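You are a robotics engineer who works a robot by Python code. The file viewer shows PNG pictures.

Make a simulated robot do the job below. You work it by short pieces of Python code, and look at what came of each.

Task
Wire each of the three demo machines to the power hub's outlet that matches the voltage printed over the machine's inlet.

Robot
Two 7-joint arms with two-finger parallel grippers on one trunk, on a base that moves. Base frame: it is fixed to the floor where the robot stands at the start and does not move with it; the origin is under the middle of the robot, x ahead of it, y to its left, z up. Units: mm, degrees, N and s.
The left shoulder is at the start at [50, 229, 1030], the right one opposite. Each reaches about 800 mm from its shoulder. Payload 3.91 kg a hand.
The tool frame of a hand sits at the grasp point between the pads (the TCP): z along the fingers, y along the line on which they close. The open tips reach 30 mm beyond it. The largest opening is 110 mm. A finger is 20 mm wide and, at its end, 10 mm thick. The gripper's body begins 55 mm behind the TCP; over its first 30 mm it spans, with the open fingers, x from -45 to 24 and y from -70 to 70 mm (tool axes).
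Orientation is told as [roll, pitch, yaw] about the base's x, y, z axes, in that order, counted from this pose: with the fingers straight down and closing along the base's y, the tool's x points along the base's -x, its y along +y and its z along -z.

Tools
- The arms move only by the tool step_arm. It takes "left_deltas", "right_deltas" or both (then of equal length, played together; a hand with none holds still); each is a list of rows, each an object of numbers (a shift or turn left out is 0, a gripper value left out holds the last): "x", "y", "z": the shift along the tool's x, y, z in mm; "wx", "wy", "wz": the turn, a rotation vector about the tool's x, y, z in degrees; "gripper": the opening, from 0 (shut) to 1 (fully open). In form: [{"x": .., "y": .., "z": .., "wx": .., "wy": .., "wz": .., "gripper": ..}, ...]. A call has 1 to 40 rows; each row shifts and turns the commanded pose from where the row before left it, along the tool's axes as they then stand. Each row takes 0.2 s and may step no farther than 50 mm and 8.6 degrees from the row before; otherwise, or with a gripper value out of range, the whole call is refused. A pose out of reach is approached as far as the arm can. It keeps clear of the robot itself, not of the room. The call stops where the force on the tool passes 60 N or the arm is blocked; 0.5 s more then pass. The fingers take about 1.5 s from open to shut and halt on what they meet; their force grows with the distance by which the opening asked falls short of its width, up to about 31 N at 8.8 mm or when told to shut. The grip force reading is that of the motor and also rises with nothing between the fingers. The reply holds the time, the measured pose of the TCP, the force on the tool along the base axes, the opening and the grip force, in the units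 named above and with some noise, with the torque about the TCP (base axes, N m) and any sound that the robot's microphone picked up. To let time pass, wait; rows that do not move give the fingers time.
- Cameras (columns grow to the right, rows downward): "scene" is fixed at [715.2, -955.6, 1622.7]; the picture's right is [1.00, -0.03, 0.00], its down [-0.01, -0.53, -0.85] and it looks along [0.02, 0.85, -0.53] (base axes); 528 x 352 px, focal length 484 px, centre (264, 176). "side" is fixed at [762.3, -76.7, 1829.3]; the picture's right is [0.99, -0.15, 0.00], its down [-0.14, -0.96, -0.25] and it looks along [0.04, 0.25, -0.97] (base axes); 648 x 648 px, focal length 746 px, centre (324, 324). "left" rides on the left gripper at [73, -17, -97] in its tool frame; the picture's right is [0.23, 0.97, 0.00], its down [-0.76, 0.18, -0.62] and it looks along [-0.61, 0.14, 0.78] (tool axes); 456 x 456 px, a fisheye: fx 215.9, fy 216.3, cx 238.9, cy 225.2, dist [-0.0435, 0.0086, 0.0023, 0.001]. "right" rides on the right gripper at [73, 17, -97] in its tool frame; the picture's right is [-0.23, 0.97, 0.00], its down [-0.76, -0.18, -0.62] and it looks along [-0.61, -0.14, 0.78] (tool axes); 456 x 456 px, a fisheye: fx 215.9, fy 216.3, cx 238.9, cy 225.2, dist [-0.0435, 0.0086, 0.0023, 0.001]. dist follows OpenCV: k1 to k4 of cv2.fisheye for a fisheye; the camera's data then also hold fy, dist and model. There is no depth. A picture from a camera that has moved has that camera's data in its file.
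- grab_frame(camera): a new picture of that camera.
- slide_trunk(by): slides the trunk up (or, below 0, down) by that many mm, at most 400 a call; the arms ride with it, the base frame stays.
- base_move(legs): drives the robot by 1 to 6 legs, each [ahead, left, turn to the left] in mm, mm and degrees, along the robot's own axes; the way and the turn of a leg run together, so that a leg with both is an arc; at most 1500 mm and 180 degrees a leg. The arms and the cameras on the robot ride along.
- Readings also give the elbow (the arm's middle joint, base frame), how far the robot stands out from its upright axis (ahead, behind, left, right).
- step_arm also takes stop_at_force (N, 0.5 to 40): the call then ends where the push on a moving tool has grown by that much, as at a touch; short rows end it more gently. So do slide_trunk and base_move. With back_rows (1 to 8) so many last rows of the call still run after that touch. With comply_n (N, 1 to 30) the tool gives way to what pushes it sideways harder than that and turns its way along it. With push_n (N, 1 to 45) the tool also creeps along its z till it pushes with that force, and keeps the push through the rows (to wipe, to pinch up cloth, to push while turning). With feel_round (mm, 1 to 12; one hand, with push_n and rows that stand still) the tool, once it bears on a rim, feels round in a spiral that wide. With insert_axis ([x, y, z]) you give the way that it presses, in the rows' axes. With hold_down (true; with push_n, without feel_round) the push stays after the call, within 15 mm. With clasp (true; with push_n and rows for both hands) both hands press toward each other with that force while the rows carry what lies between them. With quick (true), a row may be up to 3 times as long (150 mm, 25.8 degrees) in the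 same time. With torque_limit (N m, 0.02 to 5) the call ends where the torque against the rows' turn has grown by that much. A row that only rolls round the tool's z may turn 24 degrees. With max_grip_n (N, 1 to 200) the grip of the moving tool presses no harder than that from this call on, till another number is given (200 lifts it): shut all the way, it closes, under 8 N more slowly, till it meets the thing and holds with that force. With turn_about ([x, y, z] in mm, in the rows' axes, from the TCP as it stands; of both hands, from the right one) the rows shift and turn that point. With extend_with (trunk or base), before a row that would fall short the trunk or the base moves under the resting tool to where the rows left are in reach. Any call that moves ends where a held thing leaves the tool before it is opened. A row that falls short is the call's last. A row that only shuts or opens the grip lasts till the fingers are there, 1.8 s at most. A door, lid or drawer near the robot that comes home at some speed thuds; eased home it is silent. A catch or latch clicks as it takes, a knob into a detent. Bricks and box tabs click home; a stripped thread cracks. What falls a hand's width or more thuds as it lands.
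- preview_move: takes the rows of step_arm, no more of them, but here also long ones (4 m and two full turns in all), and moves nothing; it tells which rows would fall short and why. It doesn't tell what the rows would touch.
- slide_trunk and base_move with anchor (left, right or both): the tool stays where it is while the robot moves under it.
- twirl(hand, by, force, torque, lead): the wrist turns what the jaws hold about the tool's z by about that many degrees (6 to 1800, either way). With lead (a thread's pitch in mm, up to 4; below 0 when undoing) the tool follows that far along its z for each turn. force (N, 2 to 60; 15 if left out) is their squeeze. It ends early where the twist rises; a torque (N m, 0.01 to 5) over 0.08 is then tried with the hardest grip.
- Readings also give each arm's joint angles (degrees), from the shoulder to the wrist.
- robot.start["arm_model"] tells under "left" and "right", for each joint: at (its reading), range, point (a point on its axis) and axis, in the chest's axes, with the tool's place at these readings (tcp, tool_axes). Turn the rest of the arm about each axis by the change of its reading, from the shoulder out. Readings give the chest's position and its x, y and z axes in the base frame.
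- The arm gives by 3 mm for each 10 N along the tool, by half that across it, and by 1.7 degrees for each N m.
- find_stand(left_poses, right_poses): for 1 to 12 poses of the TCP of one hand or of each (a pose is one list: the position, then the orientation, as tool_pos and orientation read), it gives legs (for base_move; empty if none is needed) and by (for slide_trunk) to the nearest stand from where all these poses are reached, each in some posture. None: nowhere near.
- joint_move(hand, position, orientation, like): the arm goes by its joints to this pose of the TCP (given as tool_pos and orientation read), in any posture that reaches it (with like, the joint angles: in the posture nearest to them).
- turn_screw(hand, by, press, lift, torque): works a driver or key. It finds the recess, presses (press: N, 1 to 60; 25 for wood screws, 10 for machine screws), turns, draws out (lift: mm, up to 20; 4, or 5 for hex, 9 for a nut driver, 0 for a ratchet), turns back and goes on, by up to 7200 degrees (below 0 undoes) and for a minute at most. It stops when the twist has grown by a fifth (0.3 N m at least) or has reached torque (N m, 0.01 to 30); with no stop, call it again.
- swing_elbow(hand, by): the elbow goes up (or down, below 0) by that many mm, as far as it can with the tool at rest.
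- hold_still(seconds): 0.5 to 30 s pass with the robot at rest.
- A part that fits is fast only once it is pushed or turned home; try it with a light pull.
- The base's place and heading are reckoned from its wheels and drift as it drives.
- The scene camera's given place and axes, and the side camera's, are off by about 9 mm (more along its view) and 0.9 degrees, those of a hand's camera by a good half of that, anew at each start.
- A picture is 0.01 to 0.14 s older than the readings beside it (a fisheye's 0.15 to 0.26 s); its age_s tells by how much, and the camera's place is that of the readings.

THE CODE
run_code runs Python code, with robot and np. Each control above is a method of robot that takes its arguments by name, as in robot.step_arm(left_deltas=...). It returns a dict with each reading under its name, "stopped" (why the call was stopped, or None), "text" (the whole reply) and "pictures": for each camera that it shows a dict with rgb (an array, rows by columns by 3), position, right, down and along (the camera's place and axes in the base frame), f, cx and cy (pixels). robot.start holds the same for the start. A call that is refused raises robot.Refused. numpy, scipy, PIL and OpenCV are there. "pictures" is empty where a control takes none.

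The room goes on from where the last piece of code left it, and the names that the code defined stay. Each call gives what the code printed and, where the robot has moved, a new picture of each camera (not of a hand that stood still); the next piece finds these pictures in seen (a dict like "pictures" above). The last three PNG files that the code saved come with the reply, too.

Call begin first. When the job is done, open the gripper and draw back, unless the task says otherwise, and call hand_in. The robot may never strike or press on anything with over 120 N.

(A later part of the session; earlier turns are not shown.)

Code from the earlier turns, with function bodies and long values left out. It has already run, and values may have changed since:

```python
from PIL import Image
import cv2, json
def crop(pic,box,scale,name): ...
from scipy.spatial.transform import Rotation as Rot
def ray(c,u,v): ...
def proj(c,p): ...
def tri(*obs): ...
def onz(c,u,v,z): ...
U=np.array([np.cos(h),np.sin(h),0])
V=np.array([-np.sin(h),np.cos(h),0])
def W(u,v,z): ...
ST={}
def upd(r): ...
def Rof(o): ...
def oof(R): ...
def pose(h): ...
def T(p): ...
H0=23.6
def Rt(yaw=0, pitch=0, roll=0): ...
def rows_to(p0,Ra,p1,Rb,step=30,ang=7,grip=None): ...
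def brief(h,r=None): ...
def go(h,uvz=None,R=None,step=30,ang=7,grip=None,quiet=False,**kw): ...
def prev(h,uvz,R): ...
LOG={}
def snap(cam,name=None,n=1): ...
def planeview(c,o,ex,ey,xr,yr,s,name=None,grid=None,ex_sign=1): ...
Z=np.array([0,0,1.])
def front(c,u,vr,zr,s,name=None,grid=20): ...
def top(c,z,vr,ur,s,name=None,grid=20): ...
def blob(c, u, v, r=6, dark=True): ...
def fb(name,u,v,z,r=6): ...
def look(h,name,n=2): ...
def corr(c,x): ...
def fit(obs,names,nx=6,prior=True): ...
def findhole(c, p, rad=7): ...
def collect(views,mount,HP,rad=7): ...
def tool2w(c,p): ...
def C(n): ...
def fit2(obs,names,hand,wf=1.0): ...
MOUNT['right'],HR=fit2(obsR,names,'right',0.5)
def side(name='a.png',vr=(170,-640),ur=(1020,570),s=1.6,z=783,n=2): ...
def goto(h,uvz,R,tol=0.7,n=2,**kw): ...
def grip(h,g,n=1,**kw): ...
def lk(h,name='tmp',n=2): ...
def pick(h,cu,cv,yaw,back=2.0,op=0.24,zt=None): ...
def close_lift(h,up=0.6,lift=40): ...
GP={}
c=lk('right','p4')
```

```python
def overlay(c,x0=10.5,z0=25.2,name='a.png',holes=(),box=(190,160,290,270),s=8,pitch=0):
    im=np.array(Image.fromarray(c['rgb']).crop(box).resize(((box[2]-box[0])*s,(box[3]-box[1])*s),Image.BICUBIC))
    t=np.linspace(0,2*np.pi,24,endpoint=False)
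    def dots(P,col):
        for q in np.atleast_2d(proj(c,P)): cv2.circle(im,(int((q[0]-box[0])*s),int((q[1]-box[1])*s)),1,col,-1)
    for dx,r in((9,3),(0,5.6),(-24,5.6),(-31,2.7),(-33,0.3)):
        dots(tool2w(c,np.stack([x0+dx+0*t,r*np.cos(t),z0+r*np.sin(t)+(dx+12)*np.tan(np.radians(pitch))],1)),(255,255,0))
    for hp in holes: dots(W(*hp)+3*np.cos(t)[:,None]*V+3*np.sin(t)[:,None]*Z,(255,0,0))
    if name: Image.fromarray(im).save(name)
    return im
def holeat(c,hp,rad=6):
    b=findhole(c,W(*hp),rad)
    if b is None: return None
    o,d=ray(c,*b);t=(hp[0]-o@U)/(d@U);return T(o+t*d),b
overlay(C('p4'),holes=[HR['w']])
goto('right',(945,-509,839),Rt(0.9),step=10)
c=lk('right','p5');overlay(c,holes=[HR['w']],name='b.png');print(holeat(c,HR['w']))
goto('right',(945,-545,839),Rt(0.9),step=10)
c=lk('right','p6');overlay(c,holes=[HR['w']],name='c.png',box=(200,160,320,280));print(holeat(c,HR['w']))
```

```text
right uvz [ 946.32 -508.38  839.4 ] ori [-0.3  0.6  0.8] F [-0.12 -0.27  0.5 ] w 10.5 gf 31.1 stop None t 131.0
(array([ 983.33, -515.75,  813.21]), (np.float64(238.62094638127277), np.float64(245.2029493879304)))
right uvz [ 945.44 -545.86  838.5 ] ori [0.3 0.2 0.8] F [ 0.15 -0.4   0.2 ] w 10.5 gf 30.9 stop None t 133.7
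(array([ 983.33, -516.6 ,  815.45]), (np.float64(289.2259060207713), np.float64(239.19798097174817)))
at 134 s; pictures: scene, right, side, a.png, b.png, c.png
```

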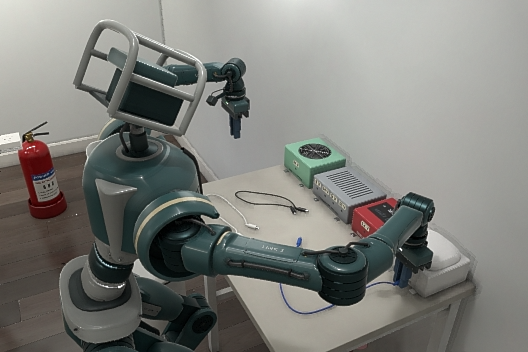

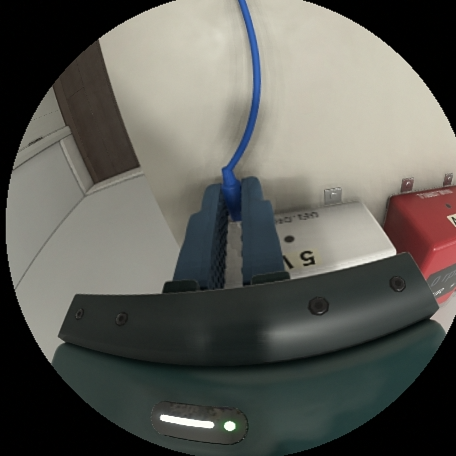

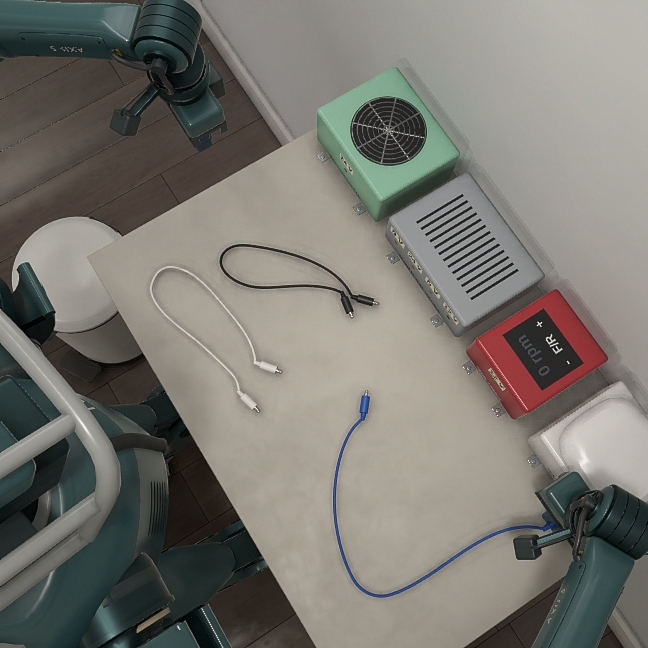

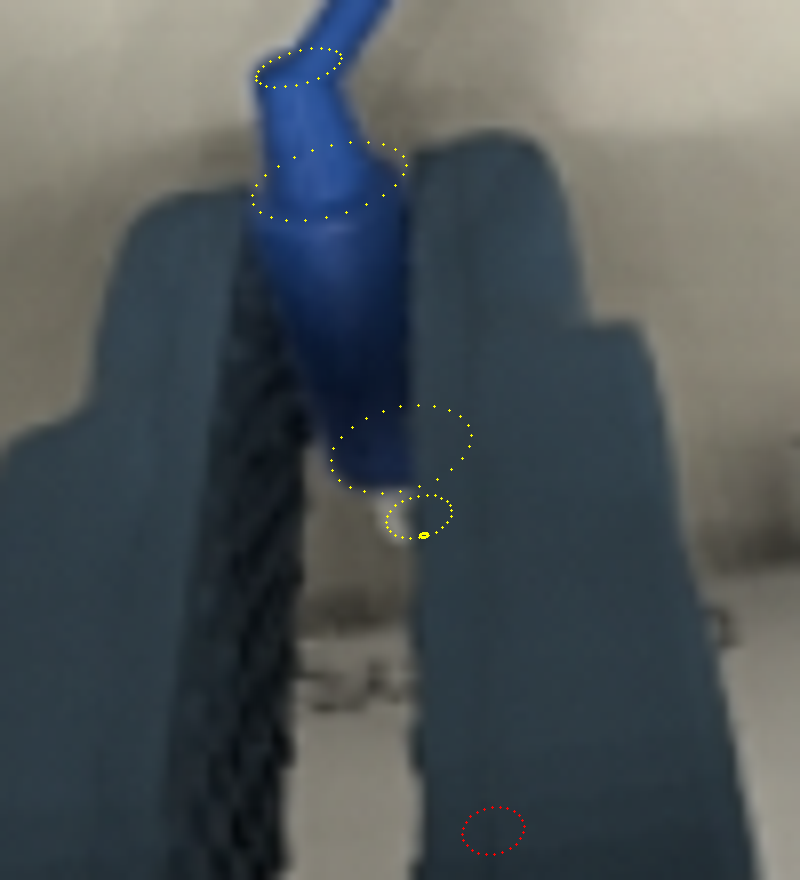

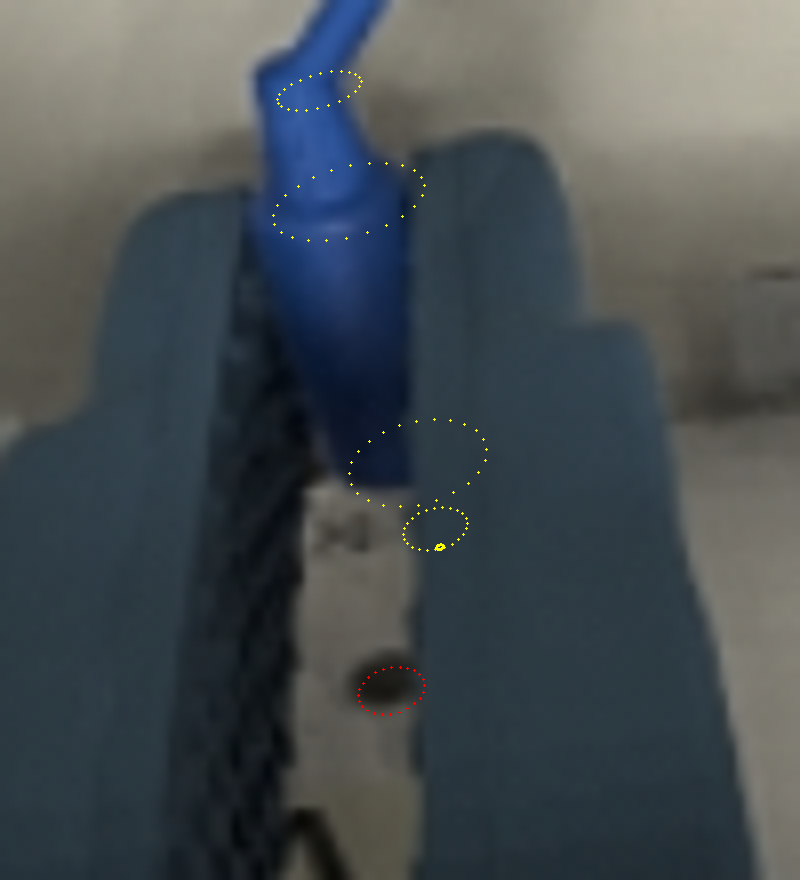

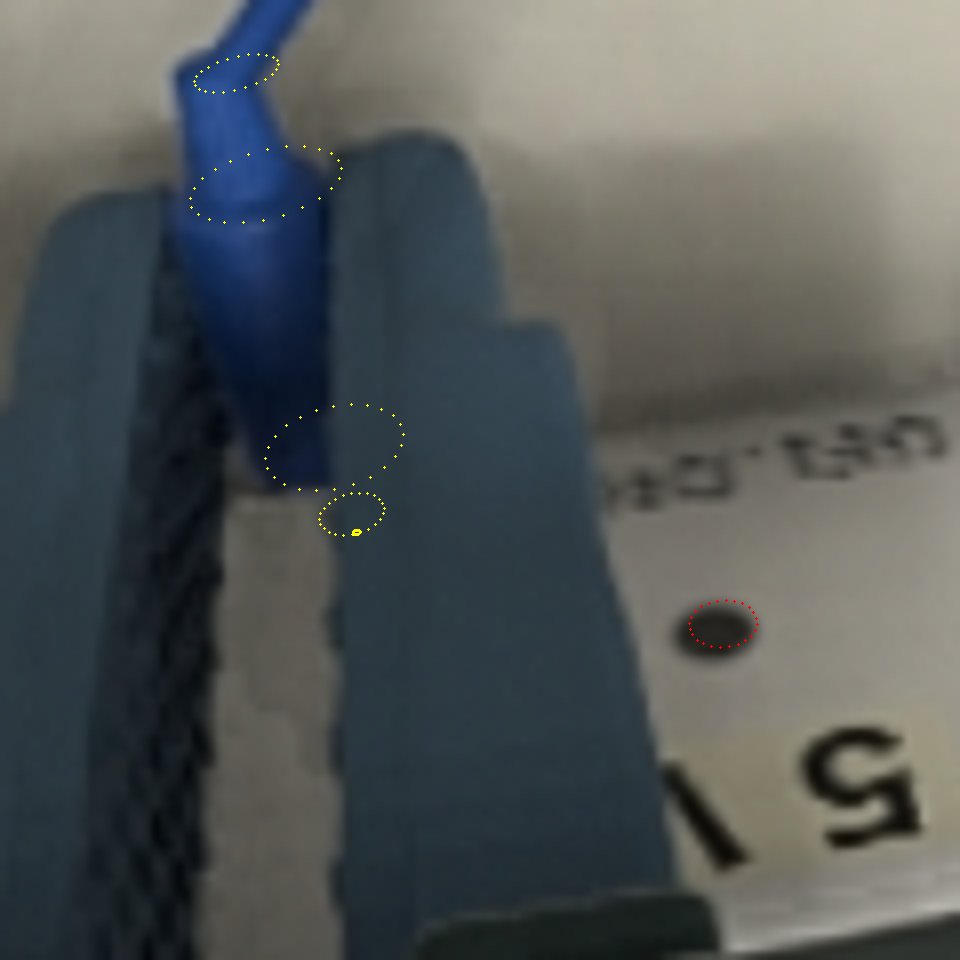

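```python
for n,c in LOG.items():
    if 'tp' in c and c['hand']=='right':
        R=np.stack([c['right'],c['down'],c['along']],1)
        Rr=c['tR'].T@R
        if n=='c0':Rr0=Rr
        print(n,c['tR'].T@(c['position']-c['tp']),Rot.from_matrix(Rr@Rr0.T).as_rotvec(degrees=True))
```

```text
c0 [ 73.34  17.44 -95.97] [ 0.  0. -0.]
c1 [ 73.51  15.47 -95.35] [0.18 0.07 0.03]
c2 [ 75.01  17.63 -97.03] [-0.11  0.07 -0.16]
c3 [ 72.92  16.18 -95.79] [-0.04  0.1   0.05]
c4 [ 72.17  16.65 -96.73] [-0.01 -0.   -0.02]
c5 [ 73.78  15.84 -96.19] [ 0.05  0.15 -0.04]
c6 [ 75.24  15.44 -97.69] [ 0.01 -0.12  0.02]
c7 [ 72.97  15.58 -95.94] [ 0.06  0.28 -0.1 ]
c8 [ 73.41  15.32 -95.96] [-0.06  0.02 -0.09]
c9 [ 73.14  16.18 -96.65] [-0.07 -0.03  0.04]
c10 [ 73.84  17.17 -96.59] [-0.08 -0.13  0.16]
c11 [ 74.24  16.03 -95.57] [0.02 0.05 0.07]
p1 [ 74.08  15.77 -97.09] [ 0.14  0.09 -0.06]
p2 [ 74.76  16.7  -95.93] [-0.05  0.06 -0.12]
p3 [ 72.46  16.84 -94.83] [ 0.05 -0.02  0.01]
p4 [ 72.04  16.12 -95.18] [ 0.02 -0.01 -0.01]
p5 [ 74.66  15.41 -96.63] [ 0.02 -0.01  0.07]
p6 [ 73.53  15.56 -97.26] [ 0.16  0.03 -0.05]
at 134 s; pictures: none, as the robot has not moved
```

```python
CT={}
for h in('left','right'):
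    L=[c for c in LOG.values() if c.get('hand')==h]
    CT[h]=(np.mean([c['tR'].T@(c['position']-c['tp']) for c in L],0),Rot.from_matrix([c['tR'].T@np.stack([c['right'],c['down'],c['along']],1) for c in L]).mean().as_matrix())
print(CT)
def cam2tool(c,h):
    R=Rot.from_matrix(np.stack([c['right'],c['down'],c['along']],1)).as_matrix()@CT[h][1].T
    return c['position']-R@CT[h][0],R
for d in [dict(y=-2),dict(y=-2),dict(y=2),dict(y=2),dict(z=-2),dict(z=-2),dict(z=2),dict(z=2),dict(x=2),dict(x=-2),dict(y=-.5),dict(y=-.5),dict(y=.5),dict(y=.5)]:
    upd(robot.step_arm(right_deltas=[d]));c=lk('right')
    hp,b=holeat(c,HR['w']);pc,Rc=cam2tool(LOG['tmp'],'right')
    print(d,'read',T(c['tp']),'cam',T(pc),oof(Rc)-[0,0,H0],'hole',hp,np.round(b,2))
```

```text
{'left': (array([ 72.05, -17.62, -97.65]), array([[ 0.23, -0.76, -0.61],
       [ 0.97,  0.18,  0.14],
       [ 0.  , -0.62,  0.78]])), 'right': (array([ 73.62,  16.18, -96.24]), array([[-0.23, -0.76, -0.61],
       [ 0.97, -0.18, -0.14],
       [-0.  , -0.62,  0.78]]))}
{'y': -2} read [ 943.26 -547.85  837.3 ] cam [ 944.53 -547.53  837.95] [0.09 0.22 0.76] hole [ 983.33 -515.75  813.67] [291.87 239.65]
{'y': -2} read [ 943.94 -548.8   839.1 ] cam [ 943.71 -549.72  838.36] [0.07 0.22 0.75] hole [ 983.33 -515.65  813.18] [294.83 239.12]
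{'y': 2} read [ 943.95 -546.52  838.1 ] cam [ 944.78 -546.7   839.2 ] [0.2  0.31 0.73] hole [ 983.33 -515.11  815.17] [291.61 239.71]
{'y': 2} read [ 945.83 -545.71  837.3 ] cam [ 944.49 -545.96  838.65] [0.08 0.14 0.75] hole [ 983.33 -515.49  813.93] [289.93 239.49]
{'z': -2} read [ 944.32 -546.68  840.9 ] cam [ 944.98 -545.89  840.13] [0.12 0.23 0.79] hole [ 983.33 -515.44  813.8 ] [289.43 237.56]
{'z': -2} read [ 944.01 -545.89  842.4 ] cam [ 945.96 -546.    842.1 ] [0.06 0.19 0.68] hole [ 983.33 -515.9   815.08] [288.87 235.88]
{'z': 2} read [ 944.28 -545.02  839.7 ] cam [ 945.08 -545.99  841.43] [0.07 0.24 0.74] hole [ 983.33 -515.65  814.58] [289.22 237.  ]
{'z': 2} read [ 944.1  -545.93  838.4 ] cam [ 945.44 -546.61  837.77] [0.12 0.28 0.84] hole [ 983.33 -516.3   813.39] [289.66 239.07]
{'x': 2} read [ 943.38 -546.82  838.8 ] cam [ 944.19 -546.58  839.28] [0.12 0.27 0.78] hole [ 983.33 -516.12  815.45] [290.11 240.79]
{'x': -2} read [ 943.35 -545.39  838.5 ] cam [ 944.13 -545.59  837.96] [0.11 0.29 0.87] hole [ 983.33 -515.56  812.61] [289.11 239.58]
{'y': -0.5} read [ 944.12 -544.63  838.2 ] cam [ 944.57 -546.06  839.12] [0.14 0.24 0.76] hole [ 983.33 -515.58  813.55] [289.69 238.68]
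{'y': -0.5} read [ 944.21 -544.67  838.3 ] cam [ 944.58 -546.06  839.12] [0.14 0.23 0.76] hole [ 983.33 -515.59  813.52] [289.66 238.63]
{'y': 0.5} read [ 944.93 -547.27  838.6 ] cam [ 946.62 -547.13  838.09] [0.07 0.19 0.77] hole [ 983.33 -516.08  815.1 ] [291.06 238.86]
{'y': 0.5} read [ 944.19 -545.97  838.3 ] cam [ 945.15 -546.83  838.83] [0.09 0.16 0.79] hole [ 983.33 -516.96  814.84] [289.2  239.68]
at 148 s; pictures: scene, side
```

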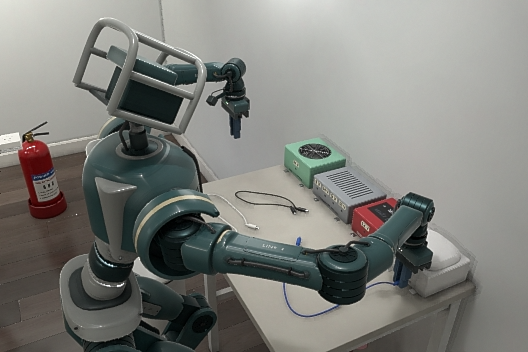

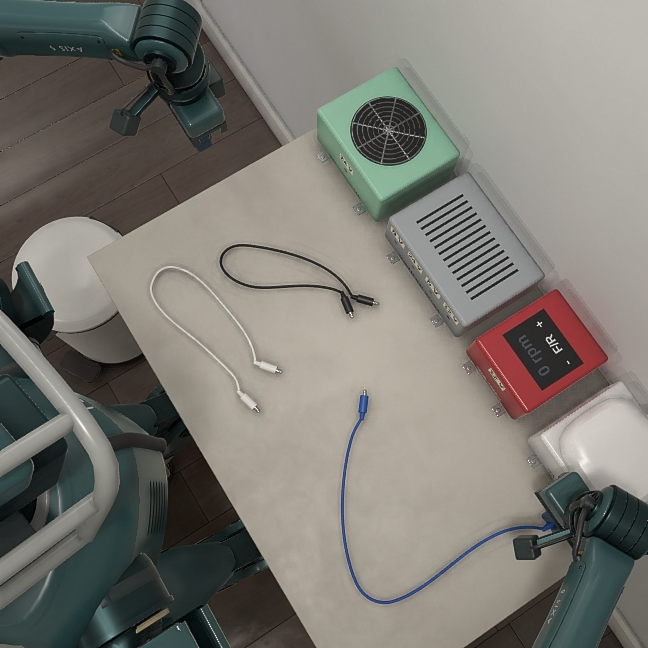

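```python
_pose_read=lambda h:(np.array(ST[h+'_tool_pos'],float),Rof(ST[h+'_orientation']))
def pose(h):
    p,R=_pose_read(h)
    c=robot.grab_frame(camera=h)['pictures'][h];pc,Rc=cam2tool(c,h)
    return 0.4*p+0.6*pc,Rot.from_matrix([R,Rc]).mean().as_matrix()
def look(h,name,n=2):
    upd(robot.hold_still(seconds=0.5))
    c=snap(h,name,n);c['tp'],c['tR']=cam2tool(c,h);c['hand']=h;c['w']=ST[h+'_gripper_width'];return c
def rel(h,du=0,dv=0,dz=0,step=1.0,yaw=0.9,tail=0,**kw):
    _,R=_pose_read(h);a=np.radians(yaw)
    d=R.T@W(du*np.cos(a)-dv*np.sin(a),du*np.sin(a)+dv*np.cos(a),dz)
    n=max(1,int(np.ceil(np.linalg.norm(d)/step)))
    rows=[dict(x=float(d[0]/n),y=float(d[1]/n),z=float(d[2]/n)) for i in range(n)]+[{}]*tail
    r=upd(robot.step_arm(**{h+'_deltas':rows},**kw));brief(h,r);return r
goto('right',(953,-516.2,839.3),Rt(0.9),step=8,tol=0.8)
c=lk('right');overlay(c,holes=[(983.3,-515.8,814.1)])
r=rel('right',18,stop_at_force=4)
c=lk('right');overlay(c,holes=[(983.3,-515.8,814.1)],name='b.png')
```

```text
right uvz [ 953.55 -516.24  839.32] ori [-0.1 -0.2  0.8] F [ 0.26  0.1  -0.4 ] w 10.5 gf 31.2 stop None t 150.5
right uvz [ 963.   -515.47  840.37] ori [-0.1 -0.2  0.8] F [-1.37  0.6  -0.3 ] w 10.5 gf 31.4 stop stopped in row 12 (right hand): the force on the tool changed by as much as was asked; the commanded pose now lies on the row's line, as far along as the tool got t 154.0
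   > right joints allow a turn about the tool's z of: [320.0, -20.0]
   > stopped in row 12 (right hand): the force on the tool changed by as much as was asked; the commanded pose now lies on the row's line, as far along as the tool got
at 154 s; pictures: scene, right, side, a.png, b.png
```

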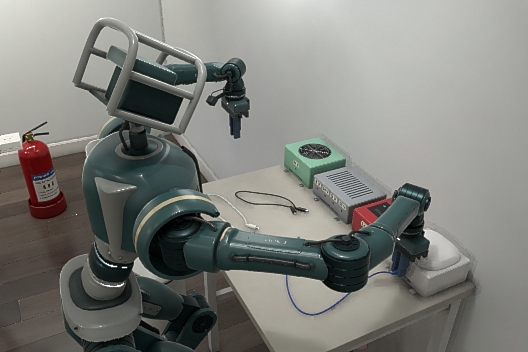

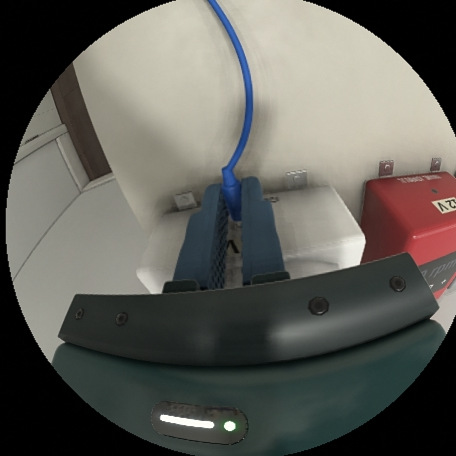

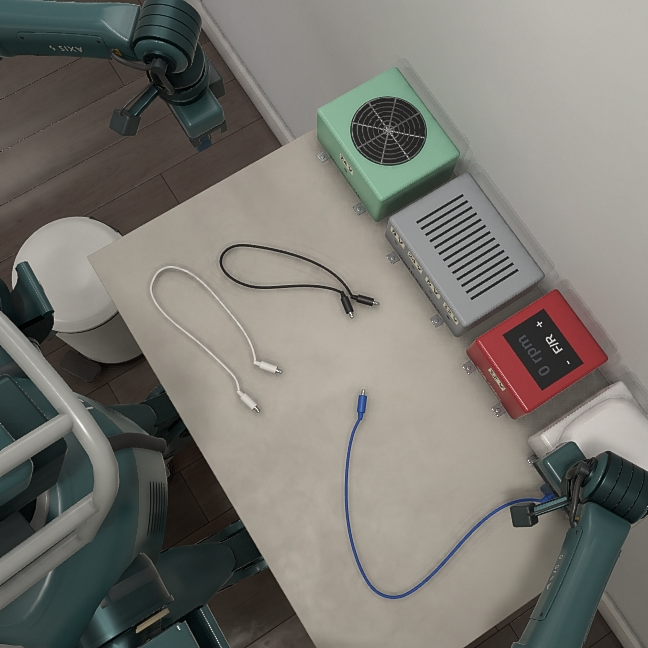

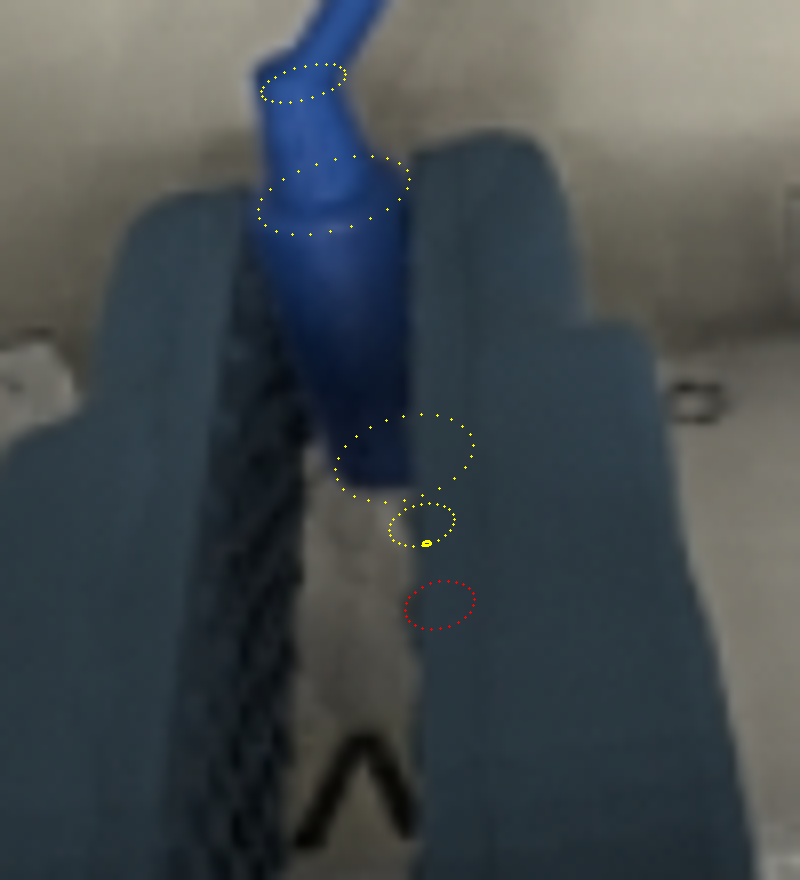

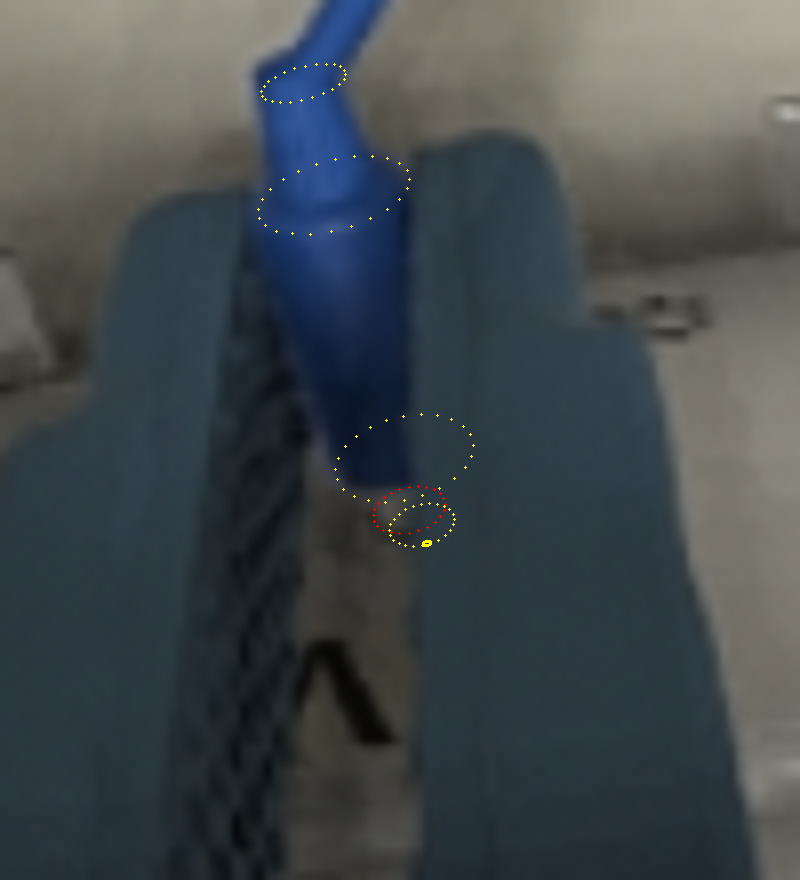

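```python
def pushlog(h,n,du=1.0,fmax=15,yaw=0.9):
    a=np.radians(yaw)
    for i in range(n):
        _,R=_pose_read(h);d=R.T@W(du*np.cos(a),du*np.sin(a),0)
        r=upd(robot.step_arm(**{h+'_deltas':[dict(x=float(d[0]),y=float(d[1]),z=float(d[2])),{},{},{}]}))
        F=T(ST[h+'_wrist_force'])
        ex=[l for l in r['text'].split('\n') if not l.startswith(('t:','left','right','trunk','robot x','stands','chest'))]
        print(i,T(pose(h)[0]),'F',F,'M',T(ST[h+'_wrist_torque']),ex)
        if abs(F[0])>fmax or r['stopped']: break
pushlog('right',10)
c=lk('right');overlay(c,x0=11.5,holes=[(983.3,-515.8,814.1)],name='b.png')
```

```text
0 [ 963.05 -515.58  840.39] F [-2.56  0.14  3.3 ] M [-0.01  0.02  0.04] []
1 [ 963.05 -515.58  840.39] F [-3.15  0.28  3.4 ] M [0.   0.   0.02] []
2 [ 963.13 -515.8   840.26] F [-5.73 -0.88  3.2 ] M [-0.02  0.1   0.  ] []
3 [ 963.91 -515.74  840.44] F [-5.95 -0.13  2.7 ] M [-0.01  0.1  -0.02] []
4 [ 964.83 -516.16  840.11] F [-6.87  0.27  1.  ] M [0.07 0.1  0.03] []
5 [ 965.62 -515.3   841.05] F [-7.62  1.04  3.3 ] M [-0.01  0.13 -0.01] []
6 [ 965.41 -516.29  840.86] F [-9.49  0.    1.7 ] M [-0.01  0.18 -0.01] []
7 [ 966.7  -515.95  841.01] F [-9.76  1.64  1.  ] M [0.02 0.2  0.01] []
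8 [ 968.11 -515.22  840.36] F [-8.11  0.92  1.6 ] M [0.03 0.17 0.02] []
9 [ 969.65 -515.24  840.6 ] F [-7.46  0.42  1.9 ] M [0.01 0.19 0.01] ['heard: snap']
at 164 s; pictures: scene, right, side, b.png
```

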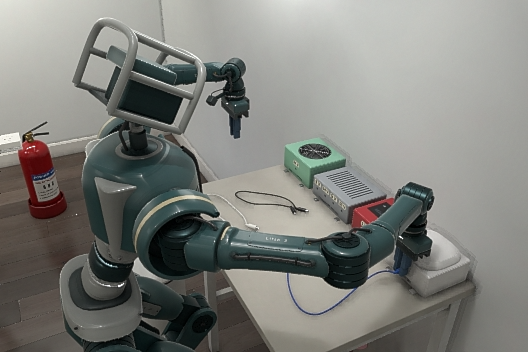

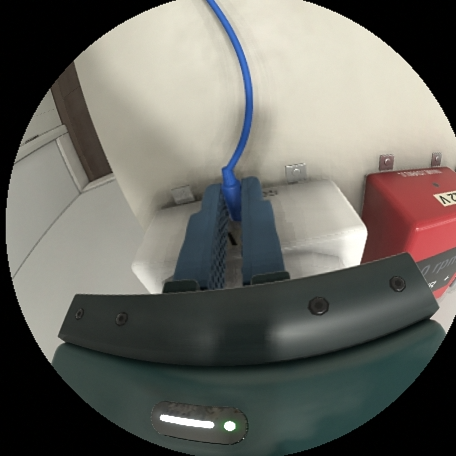

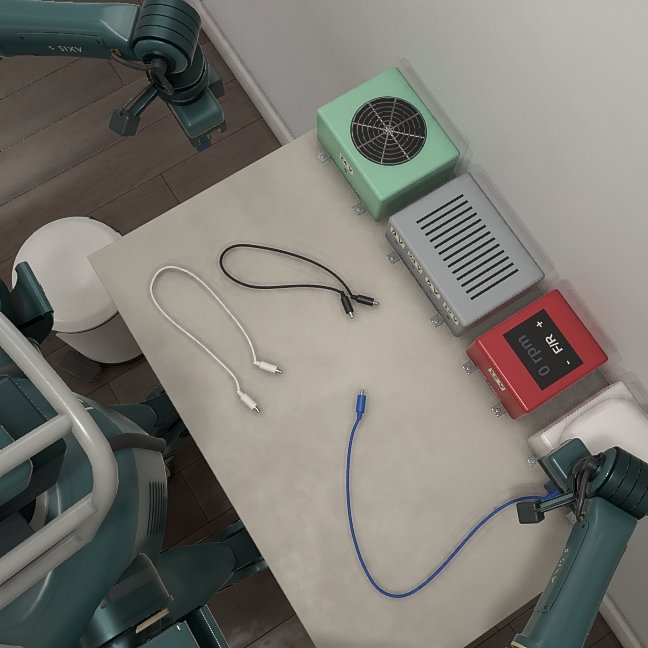

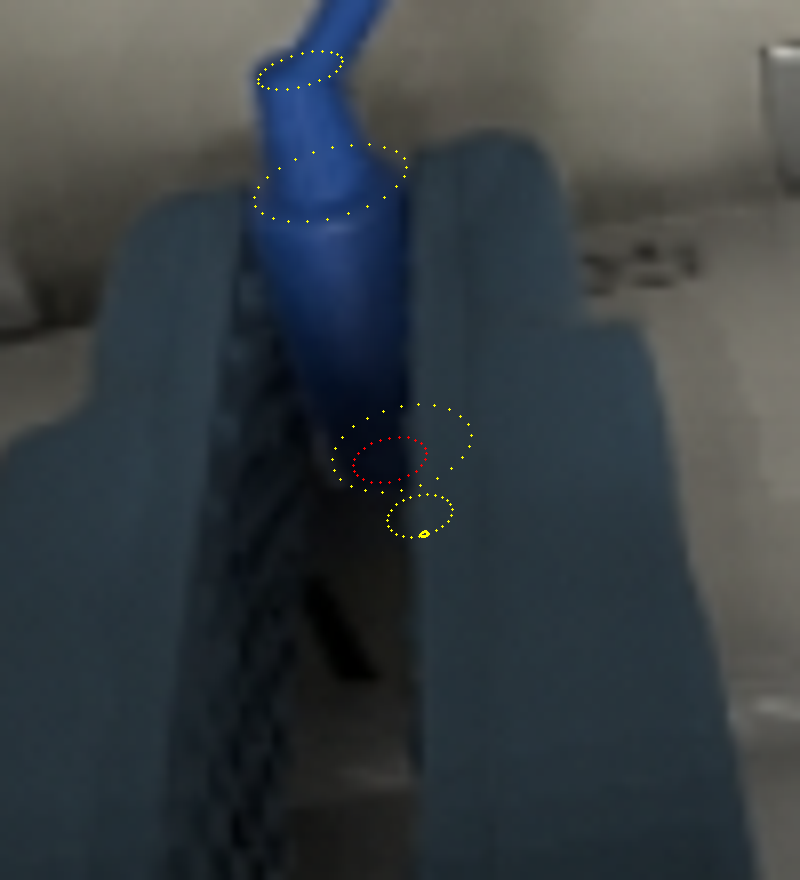

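```python
pushlog('right',5,fmax=13)
print('back')
for i in range(12):
    pushlog('right',1,du=-0.8)
    if T(ST['right_wrist_force'])[0]>2.0: break
```

```text
0 [ 969.77 -515.29  840.61] F [-9.29  0.46  1.8 ] M [-0.01  0.17  0.  ] []
1 [ 970.31 -515.63  840.9 ] F [-13.03   0.89   2.  ] M [0.04 0.23 0.  ] []
back
0 [ 970.04 -515.12  840.48] F [-11.29   0.89   1.2 ] M [0.01 0.22 0.  ] []
0 [ 970.55 -515.78  840.34] F [-6.7  1.4 -0.4] M [0.02 0.18 0.01] []
0 [ 970.57 -515.76  840.35] F [-7.89  1.92  0.6 ] M [0.01 0.13 0.02] []
0 [ 970.76 -514.96  840.33] F [-5.75 -0.43  0.8 ] M [ 0.02  0.11 -0.01] []
0 [ 969.27 -515.2   840.07] F [-2.61  1.03 -0.1 ] M [0.03 0.06 0.  ] []
0 [ 969.83 -515.44  840.4 ] F [ 1.04 -0.13  0.5 ] M [-0.02  0.01  0.02] []
0 [ 969.89 -515.47  840.4 ] F [ 1.   -0.22  0.6 ] M [ 0.02 -0.04 -0.02] []
0 [ 970.16 -515.71  839.78] F [ 3.98  0.88 -1.2 ] M [ 0.02 -0.05  0.04] []
at 173 s; pictures: scene, side
```

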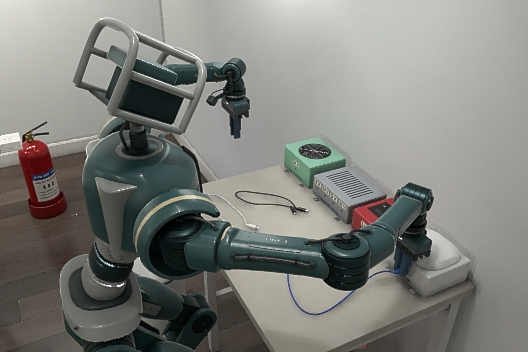

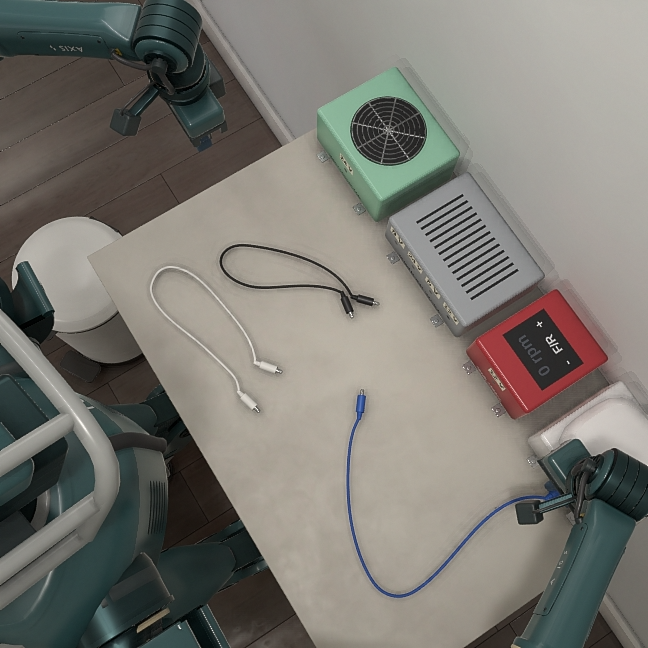

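```python
def release(h,op=0.22):
    grip(h,op)
    rel(h,-5,0,4,step=3);rel(h,-10,0,45,step=10)
pushlog('right',8,fmax=8);pushlog('right',3,du=-1)
release('right')
go('right',(900,-470,885),Rt(0),grip=0.6)
c=lk('right');crop(c,(130,130,330,290),5,'b.png')
side('a.png')
```

```text
0 [ 969.49 -515.29  840.56] F [ 2.11 -0.16 -0.5 ] M [ 0.01 -0.02 -0.01] []
1 [ 970.01 -515.58  840.23] F [0.99 0.77 0.9 ] M [ 0.01 -0.02  0.  ] []
2 [ 969.96 -516.08  839.87] F [-4.56 -0.95  2.3 ] M [-0.03  0.03  0.  ] []
3 [ 970.27 -515.7   840.3 ] F [-6.21 -0.23  1.8 ] M [-0.02  0.12  0.02] []
4 [ 970.13 -515.43  840.44] F [-7.45 -0.56  1.1 ] M [0.02 0.14 0.03] []
5 [ 970.71 -515.11  840.34] F [-12.4   -0.15   3.  ] M [ 0.01  0.19 -0.02] []
0 [ 970.08 -515.84  840.5 ] F [-8.15  0.07  2.4 ] M [-0.04  0.14  0.01] []
1 [ 970.26 -515.6   840.02] F [-5.85 -0.39  2.2 ] M [0.01 0.09 0.01] []
2 [ 970.27 -515.6   840.03] F [-5.77 -0.97  1.8 ] M [0.01 0.12 0.01] []
right uvz [ 970.17 -515.58  840.07] ori [0.  0.2 0.7] F [ 0.5   0.65 -0.1 ] w 24.5 gf 0.0 stop None t 182.1
right uvz [ 966.01 -514.71  844.43] ori [0.  0.2 0.6] F [-0.38  0.38  0.  ] w 24.5 gf 0.0 stop None t 183.1
   > right joints allow a turn about the tool's z of: [320.0, -20.0]
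right uvz [ 956.06 -517.39  889.33] ori [0.1 0.1 0.7] F [-0.12 -0.27 -1.1 ] w 24.5 gf 0.1 stop None t 184.7
   > right joints allow a turn about the tool's z of: [320.0, -20.0]
right uvz [ 901.65 -469.26  884.24] ori [-0.2 -0.1  0.2] F [-0.42  0.29  0.  ] w 66.1 gf 0.0 stop None t 185.7
   > right joints allow a turn about the tool's z of: [310.0, -30.0]
at 186 s; pictures: scene, right, side, b.png, a.png
```

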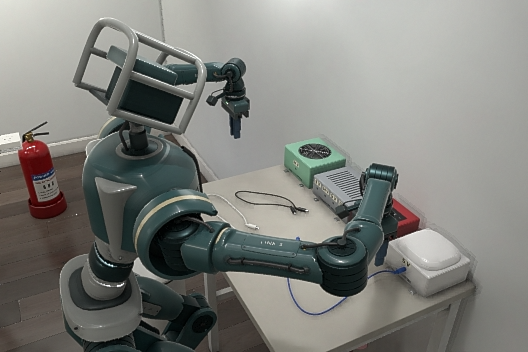

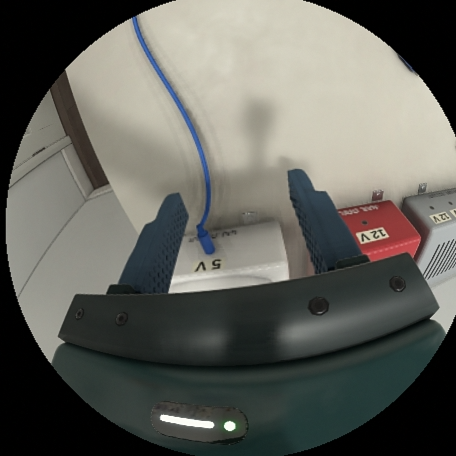

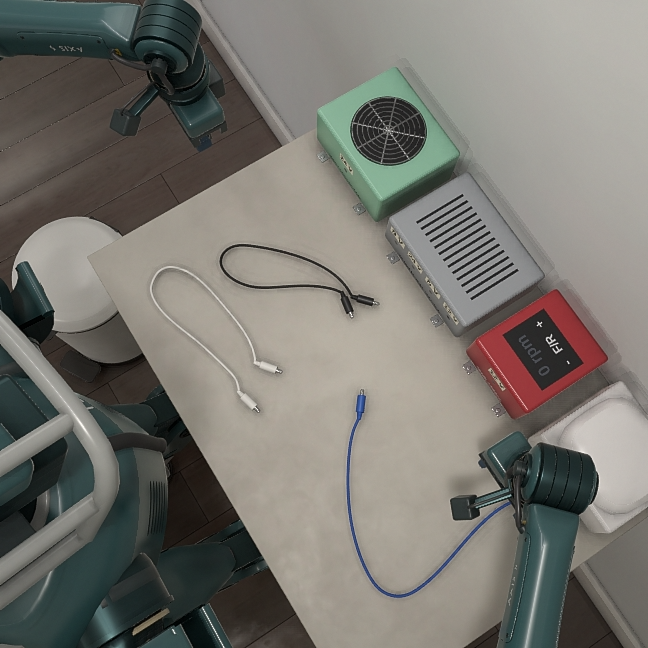

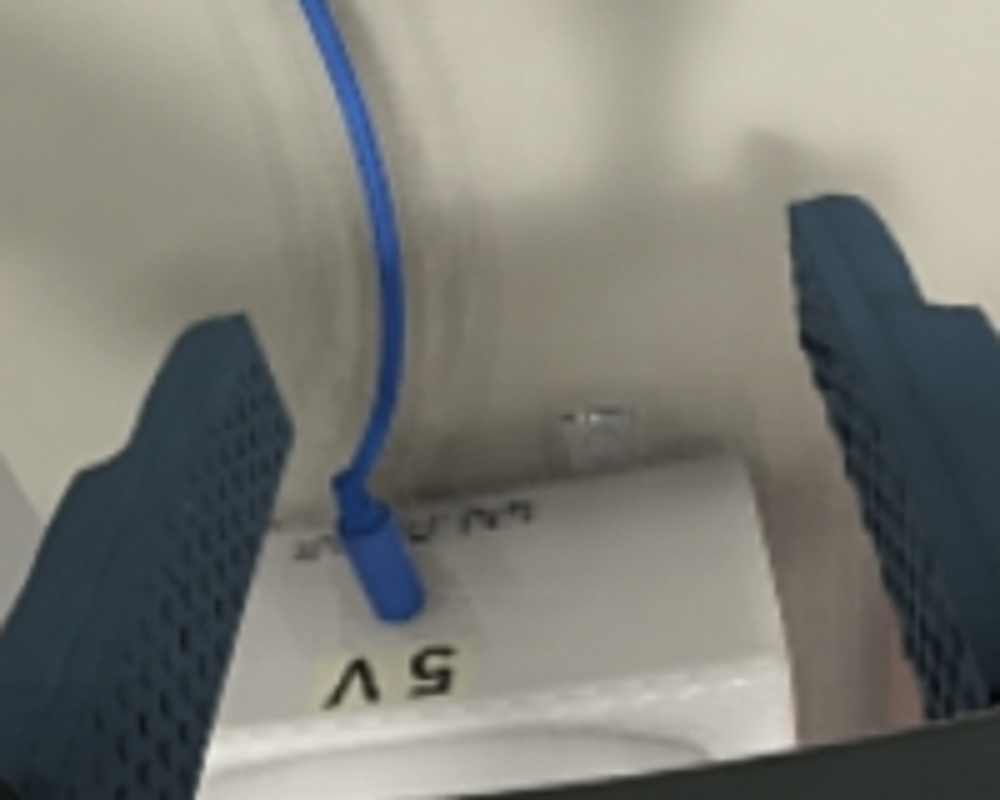

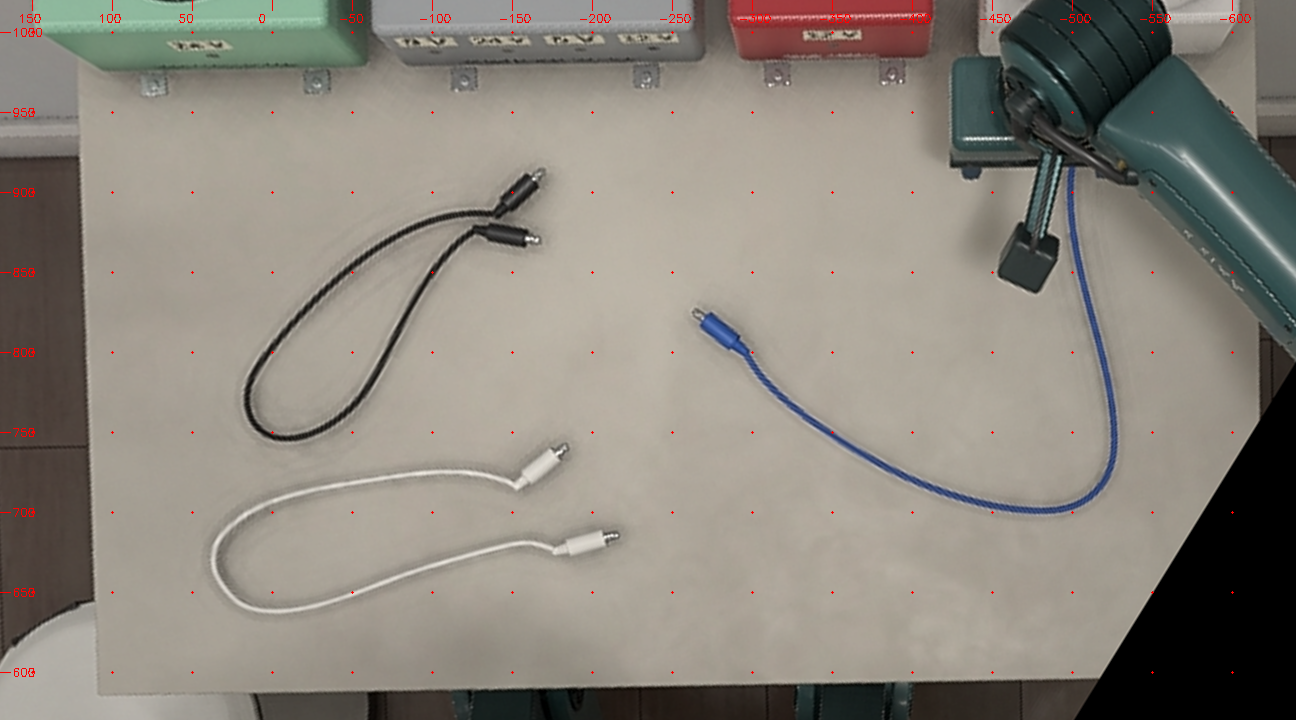

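```python
def safe(h,uvz,R):
    p0,Ra=pose(h)
    t=robot.preview_move(**{h+'_deltas':rows_to(p0,Ra,W(*uvz),R,45,8)})['text']
    if 'every row is in reach' not in t: raise RuntimeError(t)
def hover(h,u,v,yaw,z=845,op=0.27,name='a.png'):
    safe(h,(u,v,z),Rt(yaw))
    goto(h,(u,v,z),Rt(yaw),grip=op,tol=1.5)
    safe(h,(u,v,810),Rt(yaw))
    c=lk(h,'hov')
    u0,v0=round(u/10)*10,round(v/10)*10
    top(c,785.3,(v0+40,v0-40),(u0+40,u0-40),10,name,10)
go('right',(830,-300,885),Rt(30))
hover('right',813,-281,52)
```

```text
right uvz [ 830.17 -297.39  885.67] ori [-0.3  0.  30.1] F [-0.47  0.42 -1.3 ] w 66.1 gf 0.0 stop None t 188.1
   > right joints allow a turn about the tool's z of: [330.0, -30.0]
right uvz [ 812.85 -281.42  843.33] ori [-0.2 -0.3 51.7] F [ 0.37 -0.16  0.  ] w 29.5 gf 0.0 stop None t 190.3
at 191 s; pictures: scene, right, side, a.png
```

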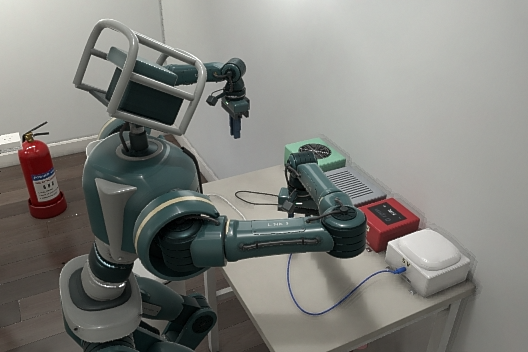

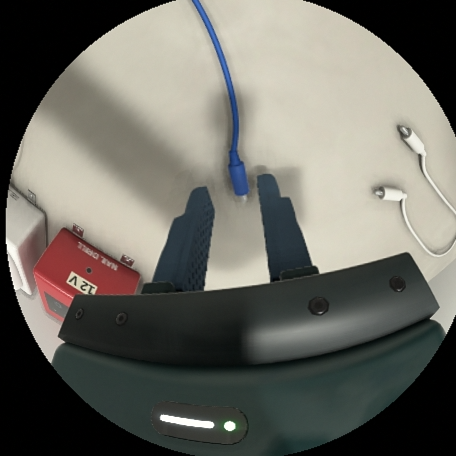

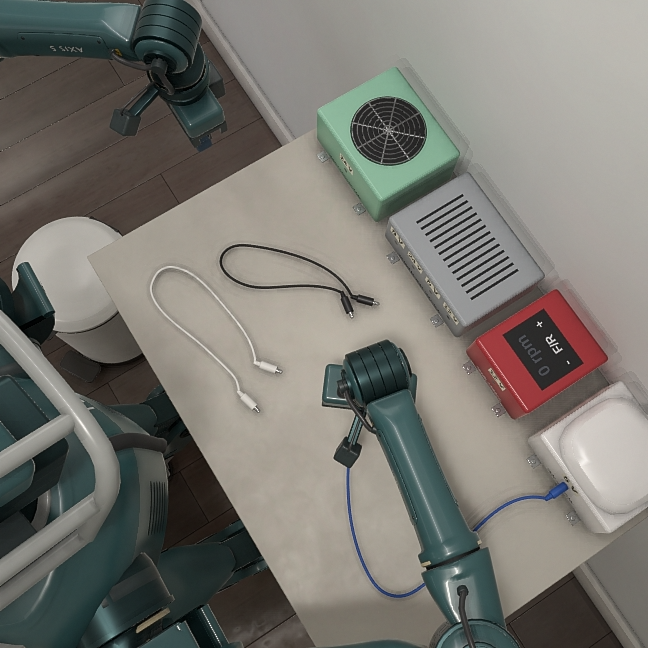

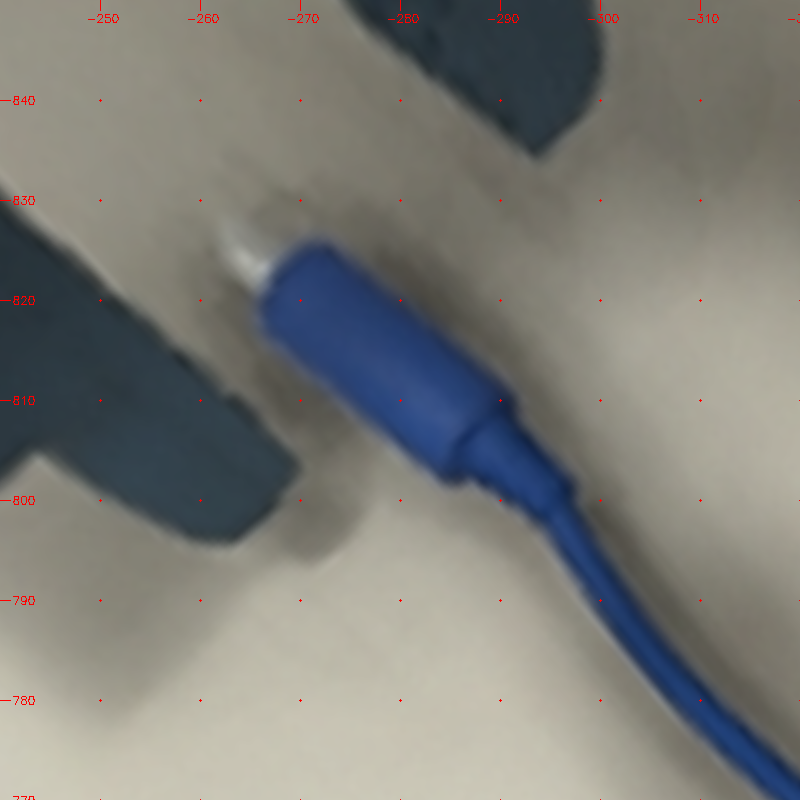

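```python
pick('right',813.3,-279,50)
close_lift('right')
print('grip pose',T(GP['right'][0]))
safe('right',(968,-197.7,840),Rt(0.9))
goto('right',(880,-228,850),Rt(0.9),step=15,tol=3)
goto('right',(943,-228,840),Rt(0.9),step=15,tol=1.5)
c=lk('right');overlay(c,x0=11.5,holes=[HR['h3'],HR['h4']],box=(190,160,310,280));print(holeat(c,HR['h3']))
side('b.png')
```

```text
right uvz [ 811.64 -280.    829.9 ] ori [ 0.4  0.  50.4] F [0.25 0.33 0.5 ] w 26.3 gf 0.0 stop None t 192.7
right uvz [ 813.25 -280.    814.85] ori [-0.1  0.1 50.1] F [ 0.09 -0.04  0.7 ] w 26.3 gf 0.0 stop None t 194.6
right uvz [ 811.57 -281.96  810.04] ori [ 0.  -0.3 50.1] F [-0.92 -0.36  0.8 ] w 26.3 gf 0.0 stop stopped in row 6 (right hand): the force on the tool changed by as much as was asked; the commanded pose now lies on the row's line, as far along as the tool got t 196.4
right uvz [ 811.56 -282.    810.05] ori [ 0.  -0.3 50.1] F [ 0.05 -0.13 -0.4 ] w 10.4 gf 31.1 stop None t 197.5
right uvz [ 813.   -281.86  850.88] ori [ 0.  -0.3 50.1] F [0.52 0.43 0.5 ] w 10.4 gf 30.9 stop None t 199.6
grip pose [ 811.56 -282.    810.05]
right uvz [ 878.97 -227.39  849.42] ori [ 0.3 -0.1  0.7] F [-0.53 -0.97  0.6 ] w 10.4 gf 31.3 stop None t 201.6
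right uvz [ 944.18 -227.63  839.15] ori [-0.2  0.4  0.8] F [0.28 0.64 0.1 ] w 10.4 gf 30.8 stop None t 203.0
(array([ 979.5 , -197.84,  814.23]), (np.float64(289.8807737860245), np.float64(235.45262534544023)))
at 204 s; pictures: scene, right, side, a.png, b.png
```

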